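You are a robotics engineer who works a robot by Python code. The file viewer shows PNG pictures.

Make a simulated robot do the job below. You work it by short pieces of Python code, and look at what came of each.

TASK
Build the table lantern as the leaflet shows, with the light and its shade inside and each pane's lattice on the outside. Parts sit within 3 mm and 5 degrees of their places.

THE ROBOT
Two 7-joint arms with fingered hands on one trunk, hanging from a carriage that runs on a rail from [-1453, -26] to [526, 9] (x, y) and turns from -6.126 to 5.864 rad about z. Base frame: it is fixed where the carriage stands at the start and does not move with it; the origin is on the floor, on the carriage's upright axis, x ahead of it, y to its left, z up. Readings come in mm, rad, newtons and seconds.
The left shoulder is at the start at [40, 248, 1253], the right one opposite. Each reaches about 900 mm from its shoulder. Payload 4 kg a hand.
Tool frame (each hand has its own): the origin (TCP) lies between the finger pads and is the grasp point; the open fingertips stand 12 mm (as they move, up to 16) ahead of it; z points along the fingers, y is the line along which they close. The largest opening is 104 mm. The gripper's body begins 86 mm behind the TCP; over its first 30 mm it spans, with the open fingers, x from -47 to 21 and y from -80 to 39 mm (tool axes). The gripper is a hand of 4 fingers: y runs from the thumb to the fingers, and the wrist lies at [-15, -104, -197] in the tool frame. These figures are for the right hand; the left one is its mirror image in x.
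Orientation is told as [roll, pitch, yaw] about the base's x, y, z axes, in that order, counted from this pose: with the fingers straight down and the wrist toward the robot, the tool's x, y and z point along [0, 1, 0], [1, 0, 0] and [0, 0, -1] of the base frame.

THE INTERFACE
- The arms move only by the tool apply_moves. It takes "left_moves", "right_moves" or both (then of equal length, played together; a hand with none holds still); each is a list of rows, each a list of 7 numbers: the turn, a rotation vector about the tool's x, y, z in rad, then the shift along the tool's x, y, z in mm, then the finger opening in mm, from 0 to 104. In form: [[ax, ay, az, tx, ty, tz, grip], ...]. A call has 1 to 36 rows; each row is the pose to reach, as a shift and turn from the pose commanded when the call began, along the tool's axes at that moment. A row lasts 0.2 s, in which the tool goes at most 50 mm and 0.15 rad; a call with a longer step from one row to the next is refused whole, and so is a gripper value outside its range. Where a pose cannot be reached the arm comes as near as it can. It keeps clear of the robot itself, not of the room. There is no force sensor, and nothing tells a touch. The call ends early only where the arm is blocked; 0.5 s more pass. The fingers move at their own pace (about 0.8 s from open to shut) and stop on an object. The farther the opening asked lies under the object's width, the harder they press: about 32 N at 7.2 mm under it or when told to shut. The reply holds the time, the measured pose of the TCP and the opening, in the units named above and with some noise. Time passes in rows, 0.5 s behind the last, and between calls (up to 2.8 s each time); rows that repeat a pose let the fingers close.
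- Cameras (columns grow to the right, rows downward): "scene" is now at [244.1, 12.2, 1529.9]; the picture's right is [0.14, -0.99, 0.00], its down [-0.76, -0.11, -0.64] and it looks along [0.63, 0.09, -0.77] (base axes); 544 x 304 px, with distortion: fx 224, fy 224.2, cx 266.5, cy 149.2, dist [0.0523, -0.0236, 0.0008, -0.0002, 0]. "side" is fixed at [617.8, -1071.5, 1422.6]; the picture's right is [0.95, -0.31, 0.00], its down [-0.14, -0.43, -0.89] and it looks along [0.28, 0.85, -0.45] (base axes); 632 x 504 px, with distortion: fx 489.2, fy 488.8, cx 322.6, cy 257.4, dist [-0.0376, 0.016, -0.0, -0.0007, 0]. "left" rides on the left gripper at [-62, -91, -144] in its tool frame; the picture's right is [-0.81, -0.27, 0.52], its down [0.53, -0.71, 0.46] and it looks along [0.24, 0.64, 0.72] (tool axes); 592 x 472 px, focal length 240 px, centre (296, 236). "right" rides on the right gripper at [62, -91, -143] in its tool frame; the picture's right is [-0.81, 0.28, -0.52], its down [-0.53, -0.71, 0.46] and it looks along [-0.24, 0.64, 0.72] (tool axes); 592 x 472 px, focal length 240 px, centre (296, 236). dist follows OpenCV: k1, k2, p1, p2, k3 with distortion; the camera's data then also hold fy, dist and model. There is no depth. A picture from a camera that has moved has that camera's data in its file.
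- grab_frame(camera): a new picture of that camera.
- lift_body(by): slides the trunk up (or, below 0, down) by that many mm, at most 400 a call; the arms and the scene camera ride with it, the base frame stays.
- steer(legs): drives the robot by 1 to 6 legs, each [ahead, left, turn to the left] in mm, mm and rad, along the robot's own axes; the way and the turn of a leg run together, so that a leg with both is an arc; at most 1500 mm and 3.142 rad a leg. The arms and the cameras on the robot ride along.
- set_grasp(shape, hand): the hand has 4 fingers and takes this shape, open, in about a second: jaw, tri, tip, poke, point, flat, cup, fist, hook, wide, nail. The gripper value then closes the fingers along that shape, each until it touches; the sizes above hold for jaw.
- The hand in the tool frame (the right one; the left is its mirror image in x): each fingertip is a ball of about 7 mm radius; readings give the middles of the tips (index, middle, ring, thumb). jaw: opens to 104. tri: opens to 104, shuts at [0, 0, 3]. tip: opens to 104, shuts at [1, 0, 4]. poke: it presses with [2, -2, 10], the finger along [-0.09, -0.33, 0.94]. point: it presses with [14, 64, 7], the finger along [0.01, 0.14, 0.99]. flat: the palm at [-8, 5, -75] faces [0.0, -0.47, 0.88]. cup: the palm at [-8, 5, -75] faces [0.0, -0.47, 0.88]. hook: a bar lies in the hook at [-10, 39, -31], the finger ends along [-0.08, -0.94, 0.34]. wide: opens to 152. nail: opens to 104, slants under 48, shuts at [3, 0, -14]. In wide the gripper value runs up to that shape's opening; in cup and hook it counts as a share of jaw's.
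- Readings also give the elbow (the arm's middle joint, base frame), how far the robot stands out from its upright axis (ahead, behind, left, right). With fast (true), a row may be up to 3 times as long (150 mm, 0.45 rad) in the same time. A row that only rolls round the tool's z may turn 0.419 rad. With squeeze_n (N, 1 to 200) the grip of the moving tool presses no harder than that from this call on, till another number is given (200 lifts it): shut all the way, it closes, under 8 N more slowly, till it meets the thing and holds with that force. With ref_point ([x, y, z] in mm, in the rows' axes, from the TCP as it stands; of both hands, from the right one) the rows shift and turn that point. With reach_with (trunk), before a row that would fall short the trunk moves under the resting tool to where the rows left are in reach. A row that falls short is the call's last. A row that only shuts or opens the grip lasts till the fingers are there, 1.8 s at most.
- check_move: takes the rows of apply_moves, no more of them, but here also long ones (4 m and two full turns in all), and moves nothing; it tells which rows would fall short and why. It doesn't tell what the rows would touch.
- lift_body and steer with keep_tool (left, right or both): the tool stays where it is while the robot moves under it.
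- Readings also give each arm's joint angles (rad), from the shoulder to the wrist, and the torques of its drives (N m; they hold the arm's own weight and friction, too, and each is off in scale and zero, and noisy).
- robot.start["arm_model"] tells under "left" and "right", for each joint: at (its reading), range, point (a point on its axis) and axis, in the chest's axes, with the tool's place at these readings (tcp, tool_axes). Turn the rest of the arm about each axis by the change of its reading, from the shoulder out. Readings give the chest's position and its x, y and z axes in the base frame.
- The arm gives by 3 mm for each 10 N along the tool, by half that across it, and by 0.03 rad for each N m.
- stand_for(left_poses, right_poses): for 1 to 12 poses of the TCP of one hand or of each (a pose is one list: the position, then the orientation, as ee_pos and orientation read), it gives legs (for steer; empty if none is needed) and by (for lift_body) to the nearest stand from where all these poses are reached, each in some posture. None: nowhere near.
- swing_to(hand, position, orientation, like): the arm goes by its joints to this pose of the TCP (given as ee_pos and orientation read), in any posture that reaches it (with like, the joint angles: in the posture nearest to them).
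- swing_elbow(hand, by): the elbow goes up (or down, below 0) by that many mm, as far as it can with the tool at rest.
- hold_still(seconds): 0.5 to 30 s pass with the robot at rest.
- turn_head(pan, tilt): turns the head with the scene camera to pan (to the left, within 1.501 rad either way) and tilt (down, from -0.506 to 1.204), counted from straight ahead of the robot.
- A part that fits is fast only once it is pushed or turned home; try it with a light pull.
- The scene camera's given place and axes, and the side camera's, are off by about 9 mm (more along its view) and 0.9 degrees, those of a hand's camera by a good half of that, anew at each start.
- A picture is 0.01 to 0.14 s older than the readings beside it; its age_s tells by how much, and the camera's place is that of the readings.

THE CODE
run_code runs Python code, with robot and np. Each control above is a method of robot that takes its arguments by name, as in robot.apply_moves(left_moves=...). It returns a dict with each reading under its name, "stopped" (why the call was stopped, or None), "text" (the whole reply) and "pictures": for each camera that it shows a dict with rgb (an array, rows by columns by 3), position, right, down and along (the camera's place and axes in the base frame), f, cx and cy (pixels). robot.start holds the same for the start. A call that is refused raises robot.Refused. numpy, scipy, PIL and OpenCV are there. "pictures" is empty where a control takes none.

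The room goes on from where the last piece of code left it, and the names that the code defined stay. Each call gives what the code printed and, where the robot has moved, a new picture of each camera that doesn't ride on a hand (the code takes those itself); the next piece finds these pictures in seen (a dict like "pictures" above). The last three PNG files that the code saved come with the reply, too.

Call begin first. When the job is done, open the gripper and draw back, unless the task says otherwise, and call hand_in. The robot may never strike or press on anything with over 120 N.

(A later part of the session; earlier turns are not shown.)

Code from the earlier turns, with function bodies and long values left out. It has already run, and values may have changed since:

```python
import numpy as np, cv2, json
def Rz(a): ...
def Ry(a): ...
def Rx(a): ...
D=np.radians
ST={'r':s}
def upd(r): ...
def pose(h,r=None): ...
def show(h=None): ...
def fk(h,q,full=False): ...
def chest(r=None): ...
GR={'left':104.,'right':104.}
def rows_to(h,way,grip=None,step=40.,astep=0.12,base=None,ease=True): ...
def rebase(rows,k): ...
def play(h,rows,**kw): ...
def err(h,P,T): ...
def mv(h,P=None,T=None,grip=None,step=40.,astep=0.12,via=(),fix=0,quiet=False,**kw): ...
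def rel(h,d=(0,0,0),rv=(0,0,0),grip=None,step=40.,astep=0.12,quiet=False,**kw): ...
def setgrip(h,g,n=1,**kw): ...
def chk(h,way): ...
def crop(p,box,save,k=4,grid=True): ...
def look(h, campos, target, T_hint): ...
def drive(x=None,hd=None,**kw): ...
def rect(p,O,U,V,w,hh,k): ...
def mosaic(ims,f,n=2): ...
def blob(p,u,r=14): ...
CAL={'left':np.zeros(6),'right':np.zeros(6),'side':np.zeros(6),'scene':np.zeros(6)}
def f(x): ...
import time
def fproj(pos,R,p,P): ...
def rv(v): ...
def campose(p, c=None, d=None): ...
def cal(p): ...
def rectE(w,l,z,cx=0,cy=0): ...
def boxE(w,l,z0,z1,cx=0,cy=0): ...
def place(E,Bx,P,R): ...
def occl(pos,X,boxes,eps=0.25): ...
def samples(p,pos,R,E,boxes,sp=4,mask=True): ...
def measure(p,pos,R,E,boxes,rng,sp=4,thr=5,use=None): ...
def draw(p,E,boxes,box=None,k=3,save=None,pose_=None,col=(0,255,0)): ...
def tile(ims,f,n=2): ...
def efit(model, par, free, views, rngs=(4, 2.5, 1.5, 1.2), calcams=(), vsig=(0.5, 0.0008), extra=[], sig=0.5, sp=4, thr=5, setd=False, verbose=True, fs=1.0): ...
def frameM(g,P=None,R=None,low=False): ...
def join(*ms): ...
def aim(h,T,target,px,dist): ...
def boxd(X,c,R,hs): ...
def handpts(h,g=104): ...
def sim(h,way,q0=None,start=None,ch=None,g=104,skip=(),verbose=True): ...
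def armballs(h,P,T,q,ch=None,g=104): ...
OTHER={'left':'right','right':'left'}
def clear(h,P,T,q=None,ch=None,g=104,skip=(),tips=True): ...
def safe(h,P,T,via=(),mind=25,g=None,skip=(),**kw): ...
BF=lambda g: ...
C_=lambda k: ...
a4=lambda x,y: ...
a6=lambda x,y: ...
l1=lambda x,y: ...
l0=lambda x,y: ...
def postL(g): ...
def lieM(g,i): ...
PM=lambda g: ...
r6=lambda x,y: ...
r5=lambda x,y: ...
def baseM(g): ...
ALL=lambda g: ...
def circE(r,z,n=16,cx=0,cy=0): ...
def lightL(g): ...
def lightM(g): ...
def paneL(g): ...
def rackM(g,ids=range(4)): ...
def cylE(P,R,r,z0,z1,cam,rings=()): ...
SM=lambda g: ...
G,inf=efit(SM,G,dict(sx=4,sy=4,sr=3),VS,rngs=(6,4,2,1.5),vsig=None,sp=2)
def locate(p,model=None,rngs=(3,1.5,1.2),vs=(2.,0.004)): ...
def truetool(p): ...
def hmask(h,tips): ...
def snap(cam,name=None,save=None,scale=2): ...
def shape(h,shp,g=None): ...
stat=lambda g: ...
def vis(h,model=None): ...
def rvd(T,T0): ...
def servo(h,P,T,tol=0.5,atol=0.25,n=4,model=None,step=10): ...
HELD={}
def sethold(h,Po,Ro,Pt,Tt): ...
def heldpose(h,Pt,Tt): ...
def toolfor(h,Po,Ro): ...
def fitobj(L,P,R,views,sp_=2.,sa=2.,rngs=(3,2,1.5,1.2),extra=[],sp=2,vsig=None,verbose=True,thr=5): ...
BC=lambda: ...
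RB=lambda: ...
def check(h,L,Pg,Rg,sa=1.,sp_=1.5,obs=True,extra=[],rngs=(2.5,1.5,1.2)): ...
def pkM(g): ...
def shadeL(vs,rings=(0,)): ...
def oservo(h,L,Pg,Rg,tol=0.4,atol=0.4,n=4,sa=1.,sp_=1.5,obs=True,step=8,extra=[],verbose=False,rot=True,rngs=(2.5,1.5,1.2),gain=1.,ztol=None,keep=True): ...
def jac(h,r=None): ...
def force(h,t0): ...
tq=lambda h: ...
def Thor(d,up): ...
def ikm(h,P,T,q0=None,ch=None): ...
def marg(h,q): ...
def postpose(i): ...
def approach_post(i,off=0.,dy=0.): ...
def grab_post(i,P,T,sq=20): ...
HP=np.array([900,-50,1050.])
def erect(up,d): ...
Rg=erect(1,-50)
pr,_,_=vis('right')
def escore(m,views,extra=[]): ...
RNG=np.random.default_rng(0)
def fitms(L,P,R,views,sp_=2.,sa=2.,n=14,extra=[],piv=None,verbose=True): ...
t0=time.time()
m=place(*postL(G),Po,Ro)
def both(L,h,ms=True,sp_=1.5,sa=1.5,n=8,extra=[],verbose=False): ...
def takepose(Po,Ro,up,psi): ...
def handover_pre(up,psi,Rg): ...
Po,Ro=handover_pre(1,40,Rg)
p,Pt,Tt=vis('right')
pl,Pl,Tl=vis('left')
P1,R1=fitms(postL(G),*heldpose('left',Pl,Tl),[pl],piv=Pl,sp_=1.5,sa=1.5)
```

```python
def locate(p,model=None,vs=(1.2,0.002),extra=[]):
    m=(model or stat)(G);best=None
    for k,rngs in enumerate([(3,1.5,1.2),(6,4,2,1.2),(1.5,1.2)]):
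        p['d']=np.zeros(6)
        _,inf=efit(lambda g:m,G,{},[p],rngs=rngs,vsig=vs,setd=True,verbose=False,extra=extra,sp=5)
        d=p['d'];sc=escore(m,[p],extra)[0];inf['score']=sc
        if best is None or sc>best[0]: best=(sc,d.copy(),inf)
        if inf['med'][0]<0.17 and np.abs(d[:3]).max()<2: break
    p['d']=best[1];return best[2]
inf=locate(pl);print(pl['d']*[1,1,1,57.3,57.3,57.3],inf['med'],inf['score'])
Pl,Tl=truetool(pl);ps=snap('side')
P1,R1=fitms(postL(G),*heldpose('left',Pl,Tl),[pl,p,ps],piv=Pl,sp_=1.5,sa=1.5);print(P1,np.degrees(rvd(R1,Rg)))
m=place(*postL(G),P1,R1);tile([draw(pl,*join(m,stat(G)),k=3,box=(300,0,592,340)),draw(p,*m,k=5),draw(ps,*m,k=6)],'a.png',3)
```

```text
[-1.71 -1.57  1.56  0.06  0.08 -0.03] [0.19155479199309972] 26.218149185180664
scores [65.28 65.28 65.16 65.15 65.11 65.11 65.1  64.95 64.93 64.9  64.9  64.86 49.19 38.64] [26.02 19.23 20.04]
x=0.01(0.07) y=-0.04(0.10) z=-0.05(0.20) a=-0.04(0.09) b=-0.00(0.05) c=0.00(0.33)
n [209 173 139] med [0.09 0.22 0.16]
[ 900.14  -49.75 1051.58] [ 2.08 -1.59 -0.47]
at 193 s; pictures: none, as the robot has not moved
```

View /workdir/runs/start0/a.png

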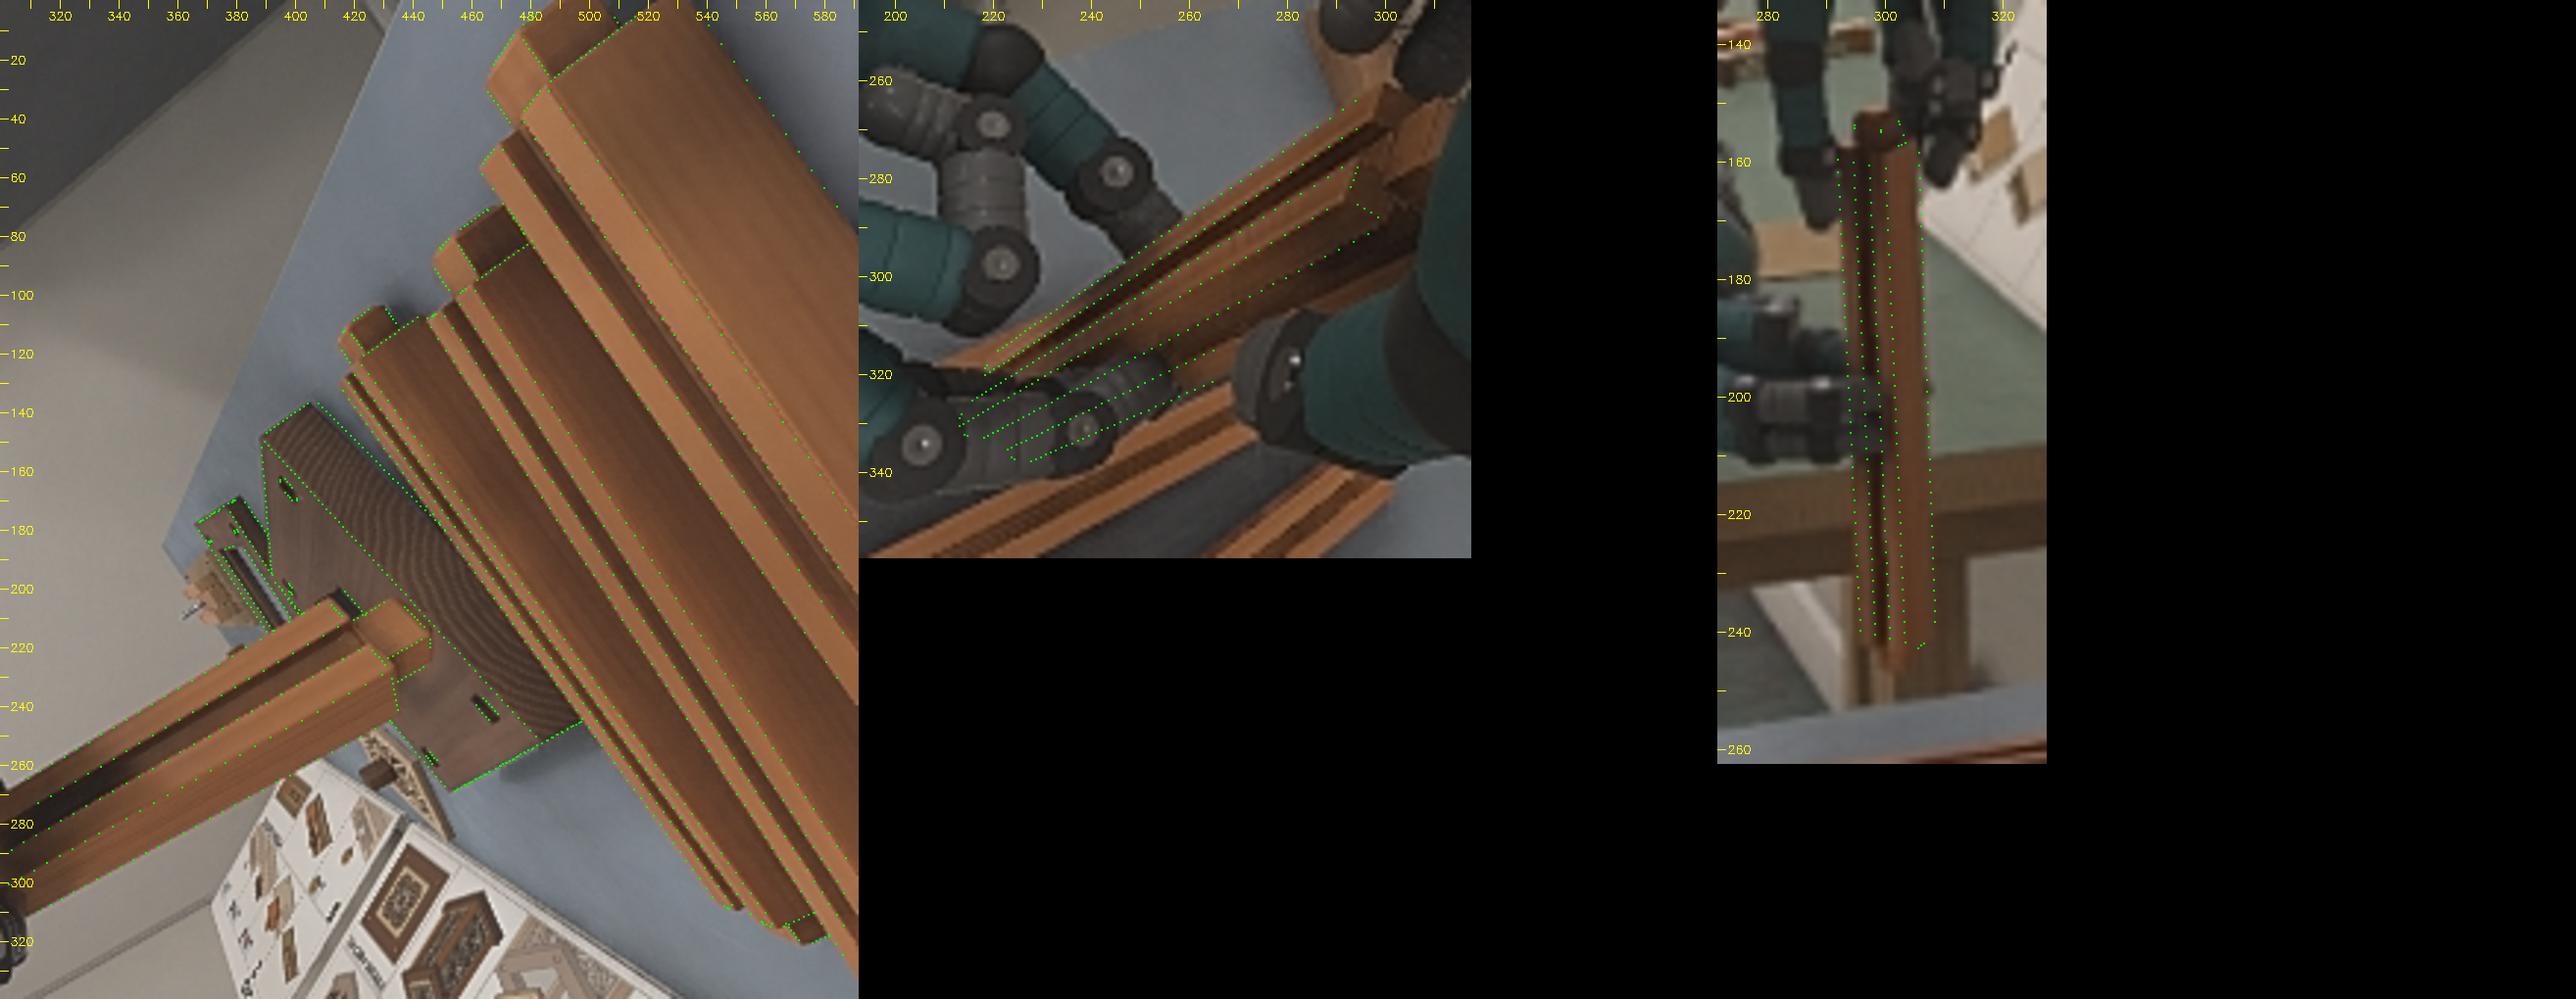

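```python
P2,R2=fitms(postL(G),P1,R1,[p],piv=Pl,sp_=1.,sa=1.,n=12);print(P2,np.degrees(rvd(R2,Rg)),P2+R2[:,2]*100,P1+R1[:,2]*100)
P3,R3=fitobj(postL(G),P2,R2,[p,pl,ps],rngs=(2,1.5,1.2),vsig=(1.5,0.002),sp=3);print(P3,np.degrees(rvd(R3,Rg)))
m=place(*postL(G),P2,R2);tile([draw(p,*m,k=7),draw(ps,*m,k=6)],'a.png',2);draw(pl,*m,k=4,save='b.png')
print(ST['r']['left_fingertips'])
```

```text
scores [19.01 18.4  18.25 18.2  18.13 18.08 17.92 17.56 14.4  12.91 12.84 12.46] [19.01]
x=0.08(0.62) y=-0.18(0.14) z=-0.04(0.88) a=-0.18(0.10) b=0.02(0.35) c=0.23(0.62)
n [172] med [0.24]
[ 900.09  -49.81 1051.34] [ 2.15 -1.6  -1.47] [ 897.25  -53.53 1151.23] [ 897.35  -53.36 1151.48]
x=0.54(0.96) y=0.34(0.98) z=-0.25(1.01) a=-0.04(0.14) b=0.30(0.11) c=0.33(0.55)
n [176 110 141] med [0.23 0.33 0.18]
[ 900.63  -49.47 1051.08] [ 2.11 -1.3  -1.14]
[[-9.2, 14.1, 4.5], [9.4, 14.2, 3.3], [25.2, -3.7, -65.5], [1.4, -16.6, 2.0]]
at 193 s; pictures: a.png, b.png
```

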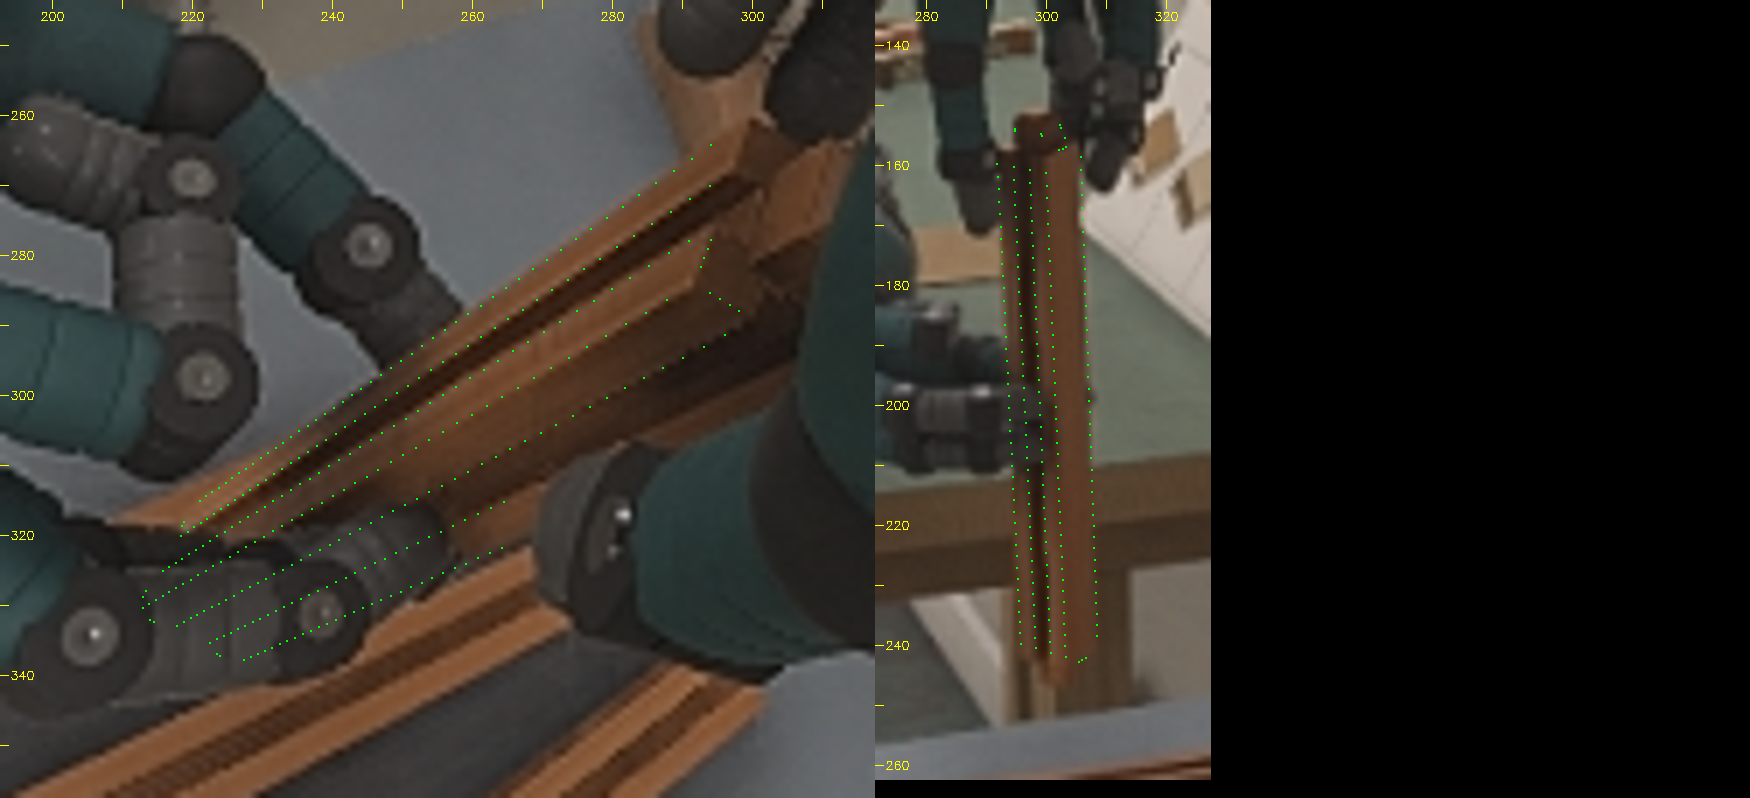

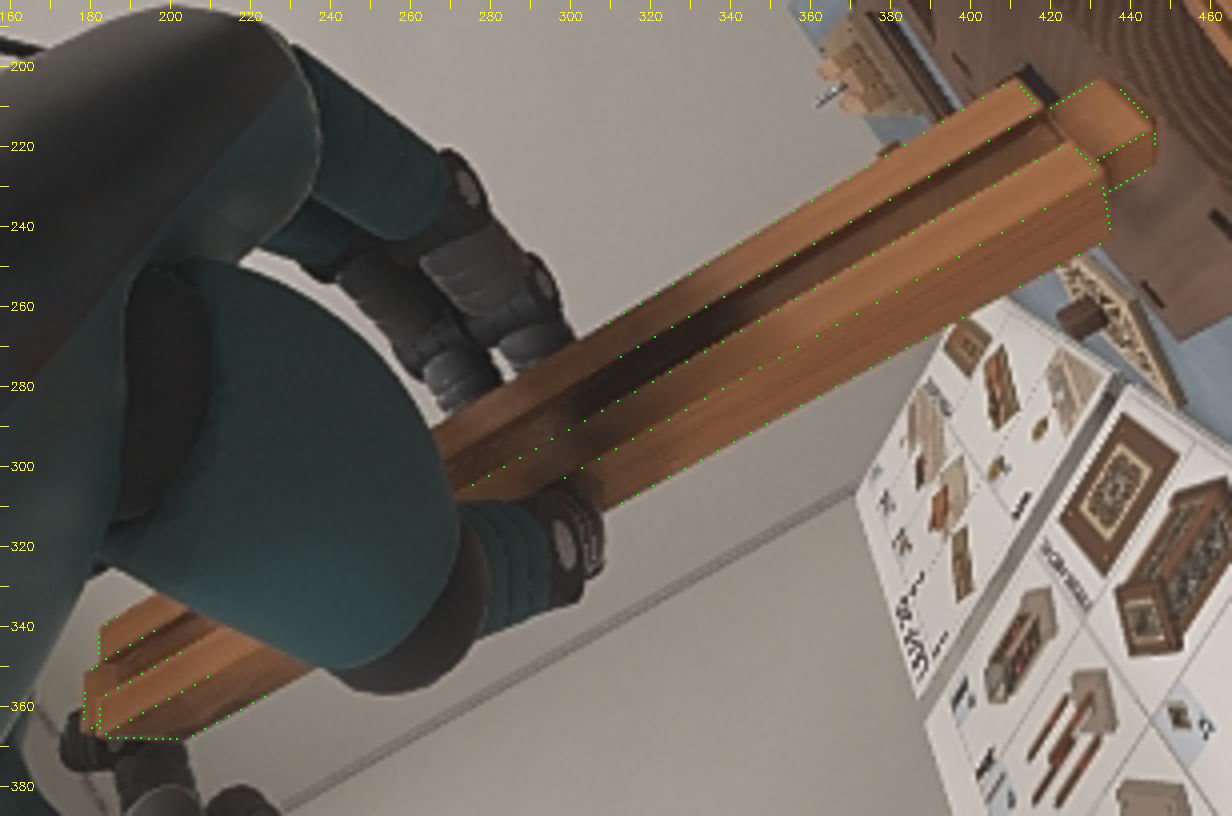

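```python
def both(L,h,ms=True,sp_=1.5,sa=1.5,n=8,extra=[],verbose=False,side=True):
    p,Pt,Tt=vis(h);po,Pq,Tq=vis(OTHER[h]);vs=[p,po]+([snap('side')] if side else [])
    if ms: Po,Ro=fitms(L,*heldpose(h,Pt,Tt),vs,sp_=sp_,sa=sa,n=n,piv=Pt,extra=extra,verbose=verbose)
    else: Po,Ro=fitobj(L,*heldpose(h,Pt,Tt),vs,sp_=sp_,sa=sa,sp=3,rngs=(2.5,1.5,1.2),extra=extra,verbose=verbose)
    sethold(h,Po,Ro,Pt,Tt);return vs,Po,Ro,(Pt,Tt),(Pq,Tq)
sethold('left',P1,R1,Pl,Tl)
def take_align(up,psi):
    for i in range(5):
        vs,Po,Ro,_,(Pq,Tq)=both(postL(G),'left',n=5,sp_=1,sa=1);P,T=takepose(Po,Ro,up,psi);e=P-Pq;a=rvd(T,Tq);print('take err',Tq.T@e,np.degrees(a),'post',Po,Ro[:,2])
        if np.abs((Tq.T@e)[:2]).max()<.6 and abs(e[2])<1.5 and np.degrees(np.abs(a).max())<.7 or i==4: break
        rel('right',e*(1 if np.linalg.norm(e)>3 else .75),a if np.degrees(np.abs(a).max())>.6 else a*0,step=10,quiet=True)
    return vs,Po,Ro,Pq,Tq
vs,Po,Ro,Pq,Tq=take_align(1,40)
setgrip('right',0,squeeze_n=25);upd(robot.hold_still(seconds=0.5))
vs,Po,Ro,_,(Pq,Tq)=both(postL(G),'left');sethold('right',Po,Ro,Pq,Tq);print(HELD['right'],ST['r']['right_fingertips'])
m=place(*postL(G),Po,Ro);tile([draw(vs[1],*m,k=7),draw(vs[2],*m,k=6)],'a.png',2)
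```

```text
take err [-3.22 -3.37 -0.1 ] [ 1.06 -0.06  0.12] post [ 900.15  -49.79 1051.76] [-0.03 -0.04  1.  ]
take err [4.08 5.77 1.64] [0.05 0.16 0.1 ] post [ 900.51  -43.79 1049.92] [-0.03 -0.04  1.  ]
take err [-2.49 -0.69  0.03] [1.03 0.36 0.17] post [ 901.2   -43.65 1050.78] [-0.02 -0.05  1.  ]
take err [1.99 0.21 1.08] [-0.82 -0.31  0.11] post [ 900.67  -42.95 1049.41] [-0.03 -0.04  1.  ]
take err [-1.76 -1.78 -0.69] [ 0.01  0.35 -0.3 ] post [ 901.13  -44.5  1050.13] [-0.02 -0.04  1.  ]
right open 16.4 tips [[7.9, 12.4, 4.0], [-9.4, 14.2, 3.9], [-25.0, -6.4, -56.9], [0.0, -18.3, 3.5]]
(array([-1.26, -1.29, 88.43]), array([[ 1.  ,  0.02,  0.01],
       [ 0.02, -1.  ,  0.04],
       [ 0.01, -0.04, -1.  ]])) [[7.9, 12.4, 4.0], [-8.2, 14.0, 3.5], [-25.1, -6.6, -61.7], [-0.1, -16.6, 2.7]]
at 197 s; pictures: scene, side, a.png
```

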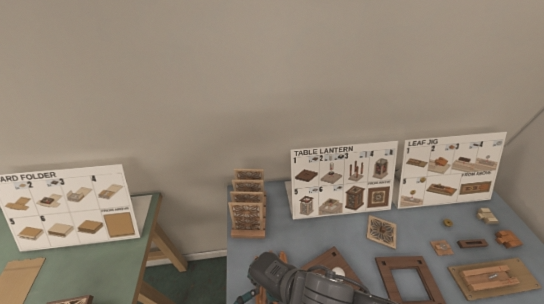

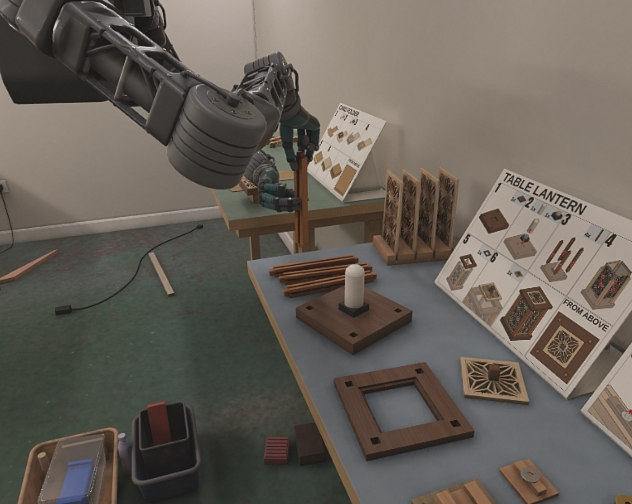

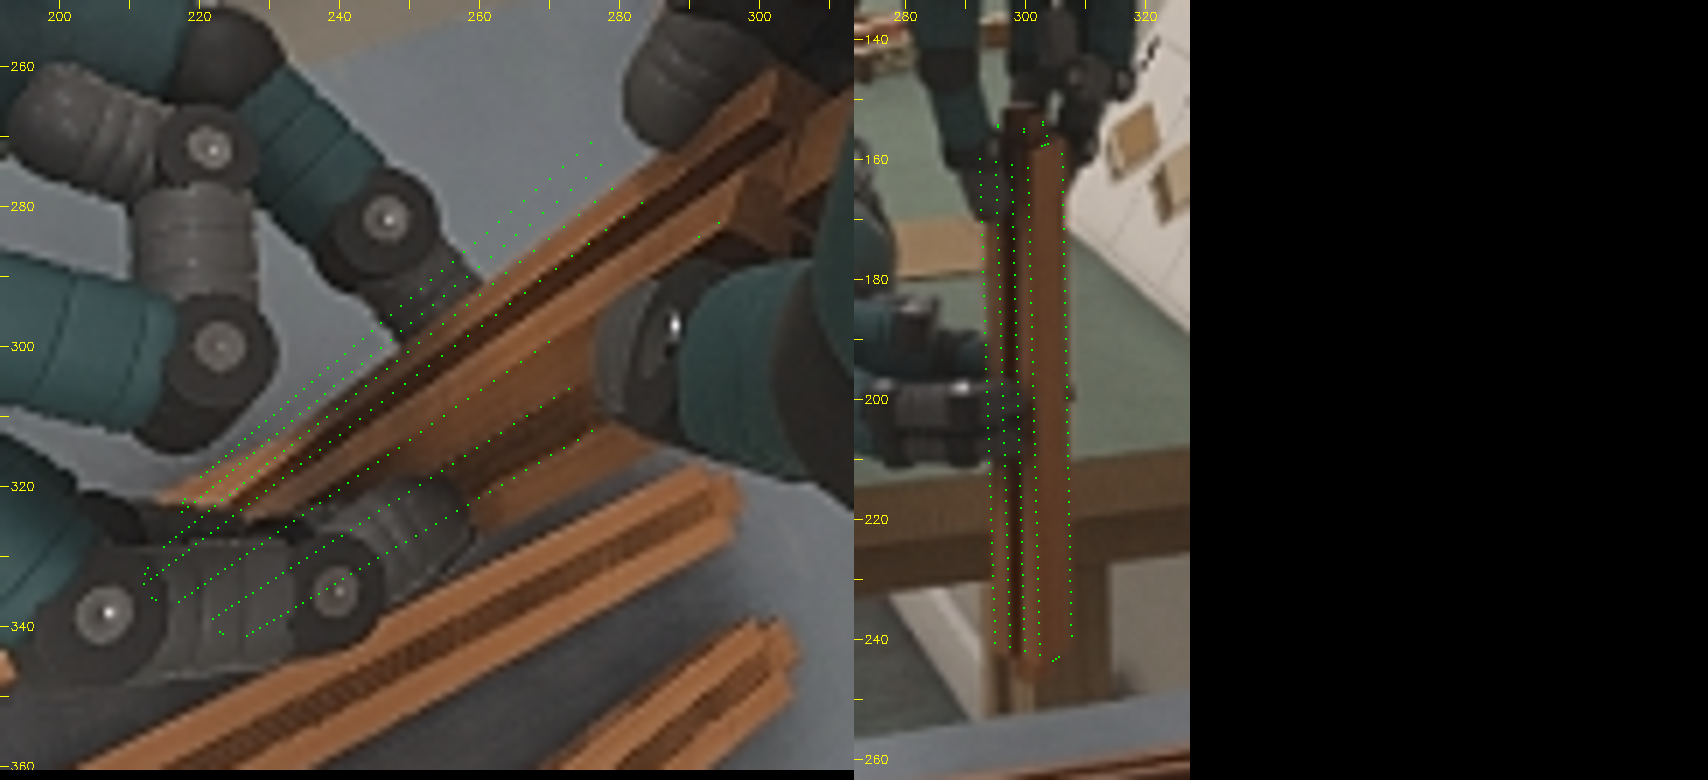

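```python
for v in vs[:2]: print(v['cam'],v['d']*[1,1,1,57.3,57.3,57.3],v['inf']['med'],v['inf']['score'])
pr,Pq,Tq=vis('right');pl=snap('left');ps=snap('side')
P2,R2=fitms(postL(G),np.array([900,-49,1051.]),Ro,[pr,ps],piv=Pq,sp_=1.5,sa=1.,n=20);print(P2,R2[:,2])
pl['vsig']=(2,0.002)
P3,R3=fitobj(postL(G),P2,R2,[pr,pl,ps],rngs=(3,2,1.5,1.2),vsig=(.3,0.0005),sp=3);print(P3,R3[:,2])
sethold('right',P2,R2,Pq,Tq);print(HELD['right']);a,b=HELD['right'];print('at tips',a+b[:,2]*(a[2]-3.7))
m=place(*postL(G),P2,R2);tile([draw(pr,*m,k=7),draw(ps,*m,k=6)],'a.png',2);draw(pl,*join(m,stat(G)),k=2,box=(0,0,592,472),save='b.png')
```

```text
left [-0.1   3.35 -0.8  -0.32  0.02 -0.12] [0.30325795747358486] 19.4226131439209
right [ 0.5  -1.17 -0.66 -0.08 -0.04 -0.07] [0.13652769425604144] 24.858200073242188
scores [39.85 39.79 39.77 39.62 39.2  39.09 38.7  38.61 35.98 35.74 35.71 35.65 34.87 34.66 34.34 33.75 33.33 32.6  32.06 31.88] [19.38 20.47]
x=0.04(0.23) y=0.01(0.11) z=-0.09(0.93) a=0.01(0.12) b=-0.02(0.22) c=-0.03(0.59)
n [166 138] med [0.16 0.15]
[ 900.77  -49.2  1050.48] [ 0.   -0.03  1.  ]
x=0.20(0.55) y=1.70(0.35) z=-0.70(0.97) a=0.05(0.11) b=-0.20(0.11) c=0.44(0.37)
n [168 196 139] med [0.16 0.09 0.16]
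[ 900.97  -47.5  1049.78] [-0.   -0.03  1.  ]
(array([-5.02, -5.04, 85.71]), array([[ 1.  ,  0.03, -0.01],
       [ 0.03, -1.  ,  0.03],
       [-0.01, -0.03, -1.  ]]))
at tips [-5.58 -2.47  3.74]
at 197 s; pictures: a.png, b.png
```

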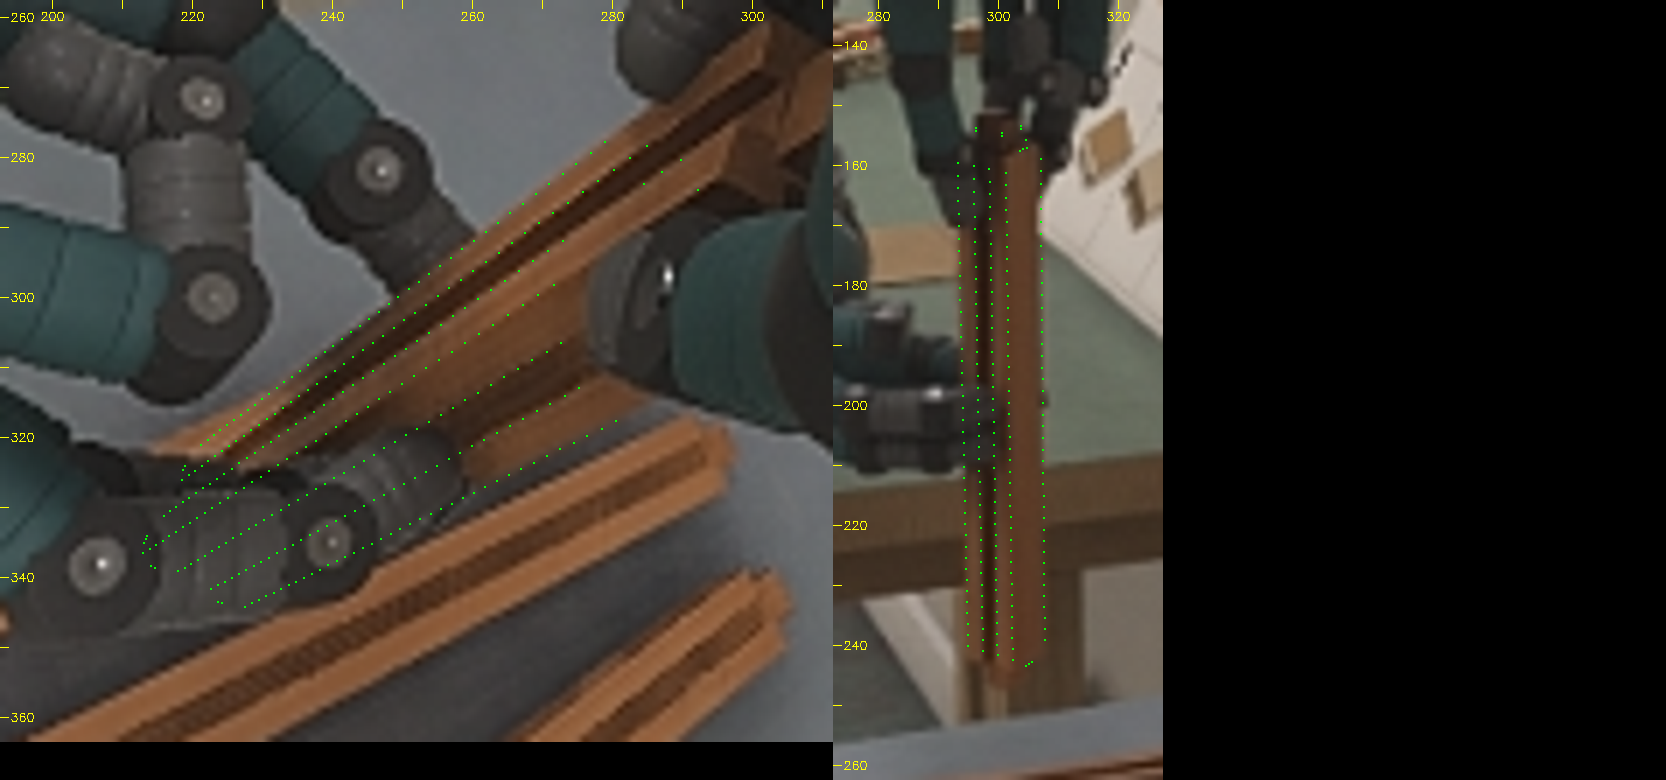

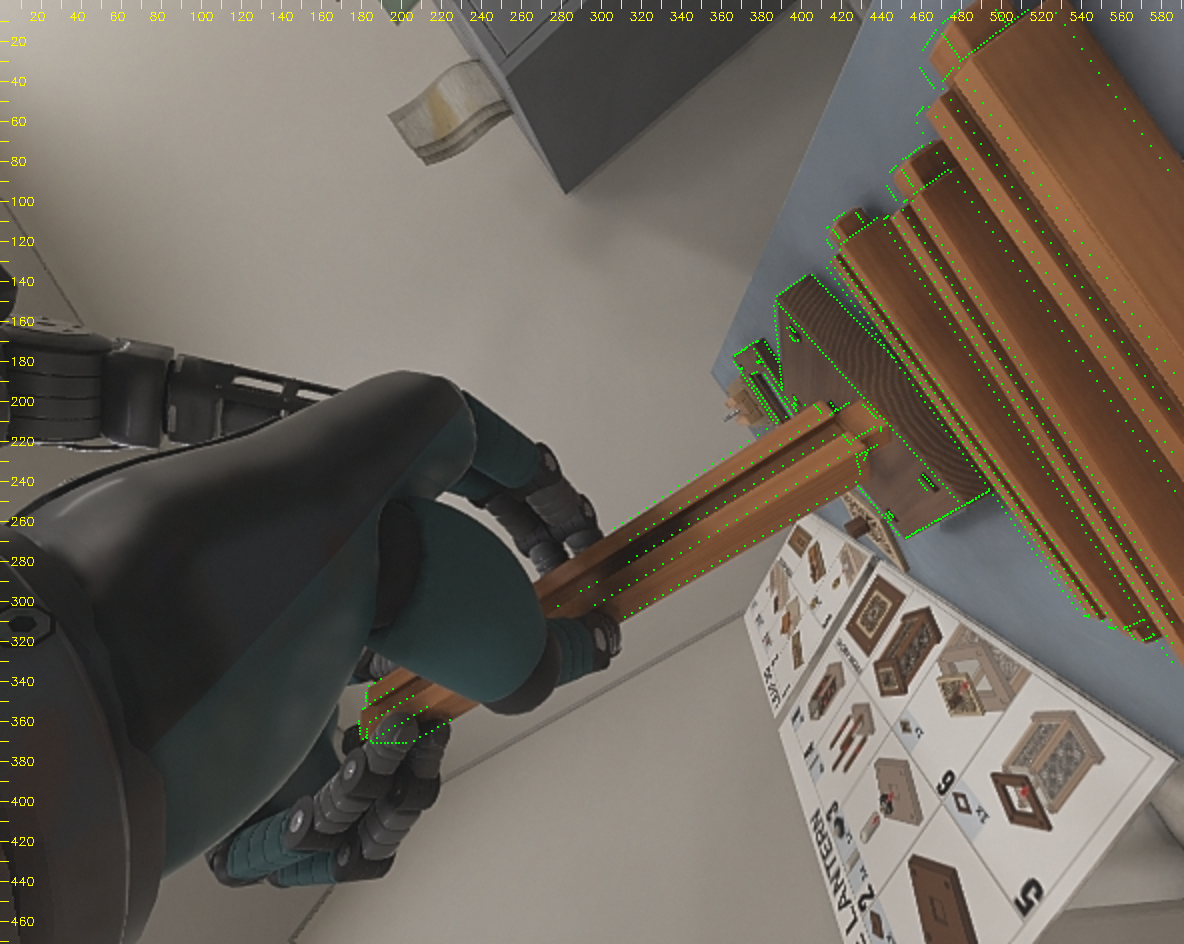

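```python
setgrip('right',44)
def efit(model,par,free,views,rngs=(4,2.5,1.5,1.2),calcams=(),vsig=(0.5,0.0008),extra=[],sig=0.5,sp=4,thr=5,setd=False,verbose=True,fs=1.,warm=False,its=4):
    par=dict(par);names=list(free);sg=np.array([free[n] for n in names]);x0=np.array([par[n] for n in names],float)
    cs=np.concatenate([[4,4,4,.007,.007,.007] if c in('left','right') else [7,7,7,.012,.012,.012] for c in calcams]) if calcams else np.zeros(0)
    vs=np.concatenate([np.repeat(v.get('vsig',vsig),3) for v in views]) if vsig else np.zeros(0)
    S=np.r_[sg,cs,vs];X0=np.r_[x0,np.zeros(len(cs)+len(vs))]
    d0=np.concatenate([v.get('d',np.zeros(6)) for v in views]) if (warm and vsig) else np.zeros(len(vs))
    x=np.r_[x0,np.concatenate([CAL[c] for c in calcams]) if calcams else [],d0];n1=len(sg);n2=n1+len(cs)
    def cams(x,ks):
        C={c:x[n1+6*i:n1+6*i+6] for i,c in enumerate(calcams)}
        return [campose(views[k],C.get(views[k]['cam']),x[n2+6*k:n2+6*k+6] if vsig else None) for k in ks]
    def mod(x): return model(dict(par,**dict(zip(names,x[:n1]))))
    allk=range(len(views))
    def geo(m,k): return m[k] if isinstance(m,list) else m
    def res(m,cp,M,k):
        I,Tt,mm,n=M[k];E=geo(m,k)[0];X=E[I,0]+(E[I,1]-E[I,0])*Tt[:,None]
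        return ((fproj(*cp,views[k],X)-mm)*n).sum(1)/sig
    for rng in rngs:
        m=mod(x);cp=cams(x,allk);M=[measure(views[k],*cp[k],geo(m,k)[0],geo(m,k)[1]+extra,rng,sp,thr) for k in allk]
        off=np.cumsum([0]+[len(a[0]) for a in M]);J=None
        for it in range(its):
            m=mod(x);cp=cams(x,allk);r=np.concatenate([res(m,cp[k],M,k) for k in allk])
            if J is None:
                J=np.zeros((len(r),len(x)))
                for j in range(len(x)):
                    x2=x.copy();hh=min(S[j],1)*1e-3;x2[j]+=hh
                    m2=mod(x2) if j<n1 else m;ks=allk if j<n2 else [(j-n2)//6]
                    for k,c2 in zip(ks,cams(x2,ks) if j>=n1 else cp): J[off[k]:off[k+1],j]=(res(m2,c2,M,k)-r[off[k]:off[k+1]])/hh
            w=0.25/(1+(r/(fs*max(1,rng/1.5)))**2)
            Js=J*S;Hh=Js.T@(Js*w[:,None])+np.eye(len(x));x=x-S*np.linalg.solve(Hh,Js.T@(w*r)+(x-X0)/S)
    sd_=S*np.sqrt(np.diag(np.linalg.inv(Hh)));par.update(zip(names,x[:n1]))
    info=dict(sd=dict(zip(names,sd_)),cal={c:x[n1+6*i:n1+6*i+6] for i,c in enumerate(calcams)},calsd=sd_[n1:n2],d=x[n2:].reshape(-1,6),cp=cams(x,allk),n=np.diff(off),med=[float(np.median(np.abs(r[off[k]:off[k+1]]))*sig) if off[k+1]>off[k] else 0 for k in allk])
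    if setd and vsig:
        for k in allk: views[k]['d']=info['d'][k]
    if verbose:
        print(' '.join('%s=%.2f(%.2f)'%(n,par[n],info['sd'][n]) for n in names));print('n',info['n'],'med',np.array(info['med']))
    return par,info
LASTD={}
def locate(p,model=None,vs=(1.2,0.002),extra=[]):
    m=(model or stat)(G);best=None
    for k in range(12):
        p['d']=np.zeros(6) if k==0 else np.r_[RNG.normal(size=3)*1.8,np.zeros(3)]
        _,inf=efit(lambda g:m,G,{},[p],rngs=(3,2,1.2,1.2) if k%2==0 else (5,3,2,1.2),vsig=vs,setd=True,verbose=False,extra=extra,sp=5,warm=True)
        d=p['d'];sc=escore(m,[p],extra)[0];inf['score']=sc
        if best is None or sc>best[0]: best=(sc,d.copy(),inf)
        if k==0 and inf['med'][0]<0.155 and np.abs(d[:3]).max()<2.5: break
    p['d']=best[1]
    if best[2]['med'][0]>0.22: print('  WARN locate',p['cam'],best[2]['med'],best[2]['n'],p['d'][:3])
    return best[2]
for i in range(2):
    pl,_,_=vis('left');print(pl['d']*[1,1,1,57.3,57.3,57.3],pl['inf']['med'],pl['inf']['score'])
vs,Po,Ro,Pq,Tq=take_align(1,40)
print([(v['d'][:3],v['inf']['med']) for v in vs[:2]])
m=place(*postL(G),Po,Ro);tile([draw(vs[1],*m,k=7),draw(vs[2],*m,k=6)],'a.png',2)
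```

```text
right open 45.1 tips [[7.7, 29.3, 4.4], [-8.9, 29.3, 3.8], [-26.0, -7.3, -56.4], [0.2, -29.6, 3.7]]
[-0.97 -1.21  2.16  0.04 -0.   -0.06] [0.1864455948630878] 26.18872833251953
[-0.94 -1.18  2.18  0.04 -0.   -0.07] [0.18664281711040748] 26.169357299804688
take err [-3.82 -3.87 -0.82] [-1.02  0.59 -0.63] post [ 900.35  -49.01 1050.32] [-0.02 -0.02  1.  ]
take err [ 0.05 -0.03 -0.85] [-0.   -0.07 -0.09] post [ 900.22  -49.03 1050.31] [-0.02 -0.02  1.  ]
[(array([-1.17, -1.19,  2.09]), [0.1919077933741235]), (array([ 0.87,  0.53, -1.48]), [0.14671827301370688])]
at 199 s; pictures: scene, side, a.png
```

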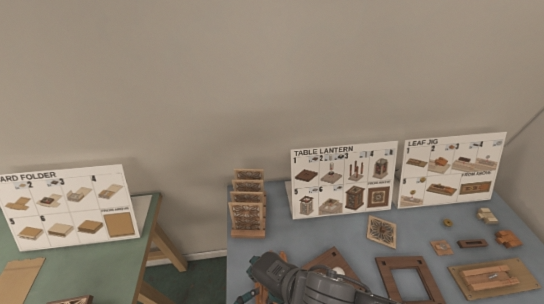

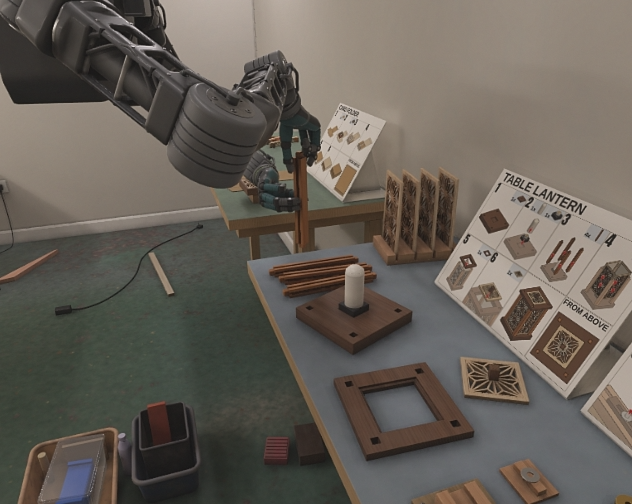

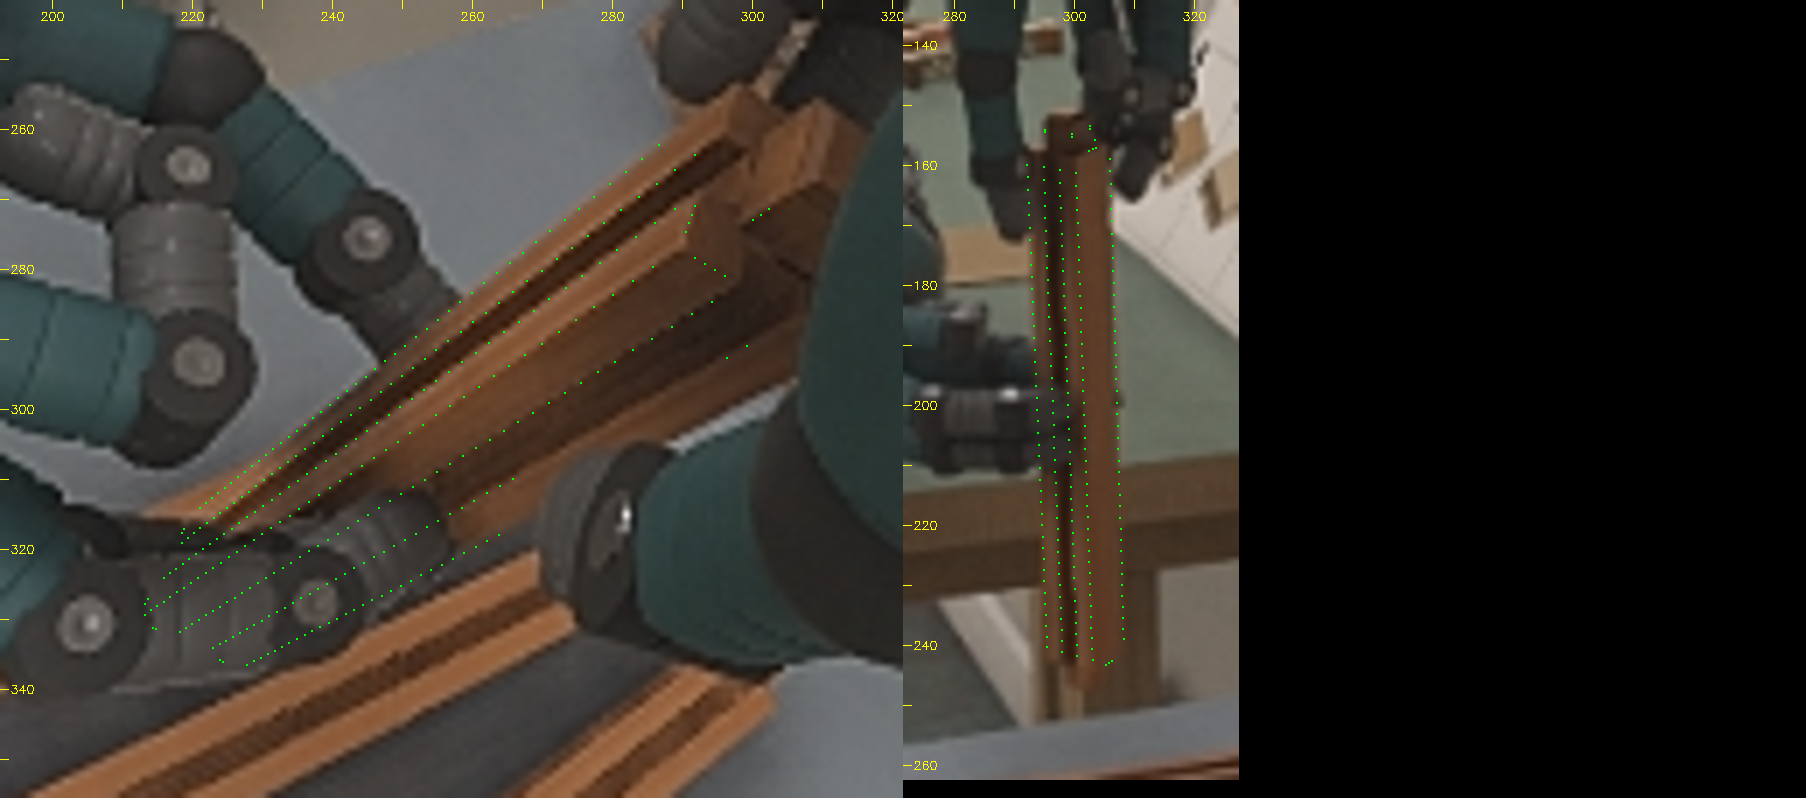

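```python
def attips(h,up): a,b=HELD[h];return a+b[:,2]*(3.7-a[2])/b[2,2]
def take_close(up):
    setgrip('right',0,squeeze_n=25);upd(robot.hold_still(seconds=0.5))
    vs,Po,Ro,_,(Pq,Tq)=both(postL(G),'left');sethold('right',Po,Ro,Pq,Tq);at=attips('right',up);print(HELD['right'],'at tips',at,ST['r']['right_fingertips'])
    if abs(at[0])>2.2 or not 14<ST['r']['right_opening']<21: raise Exception('grip off centre')
    setgrip('left',48)
    p0,t0=pose('left');rel('left',-t0[:,2]*70,step=15)
    pr,Pq,Tq=vis('right');vs=[pr,vis('left')[0],snap('side')]
    Po,Ro=fitms(postL(G),*heldpose('right',Pq,Tq),vs,piv=Pq,sp_=1,sa=1.5,n=10);sethold('right',Po,Ro,Pq,Tq);print(HELD['right'],'at tips',attips('right',up),ST['r']['right_fingertips'])
    m=place(*postL(G),Po,Ro);tile([draw(vs[0],*m,k=7),draw(vs[2],*m,k=6)],'a.png',2);draw(vs[1],*m,k=3,save='b.png')
take_close(1)
```

```text
right open 18.9 tips [[8.4, 15.3, 3.8], [-8.8, 14.9, 3.2], [-24.5, -6.9, -57.8], [0.1, -13.4, 2.5]]
(array([ 0.06,  0.9 , 85.84]), array([[ 1.  ,  0.  ,  0.  ],
       [ 0.  , -1.  , -0.03],
       [ 0.  ,  0.03, -1.  ]])) at tips [ 0.23 -1.94  3.7 ] [[7.5, 15.4, 3.2], [-8.8, 14.9, 3.2], [-25.2, -7.0, -61.9], [0.1, -13.4, 2.5]]
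left open 47.8 tips [[-9.2, 31.2, 4.1], [8.1, 31.3, 4.4], [24.5, -7.4, -55.9], [0.4, -31.7, 3.0]]
left at [ 851.7    7.7 1049. ] err [ 0.63 -0.38  0.27] [0. 0. 0.] open 47.8 t 203.9
scores [75.27 75.25 75.24 75.24 75.24 75.24 75.21 75.2  64.73 59.47] [27.32 25.31 22.64]
x=-0.00(0.09) y=0.00(0.09) z=0.03(0.26) a=-0.01(0.09) b=0.00(0.08) c=-0.02(0.38)
n [190 208 142] med [0.14 0.09 0.15]
(array([ 0.79, -0.23, 86.53]), array([[ 1.  ,  0.03, -0.  ],
       [ 0.03, -1.  , -0.02],
       [-0.  ,  0.02, -1.  ]])) at tips [ 0.48 -2.05  3.7 ] [[7.5, 15.4, 3.2], [-9.0, 15.5, 2.7], [-24.4, -3.9, -65.0], [-0.2, -12.6, 1.5]]
at 204 s; pictures: scene, side, a.png, b.png
```

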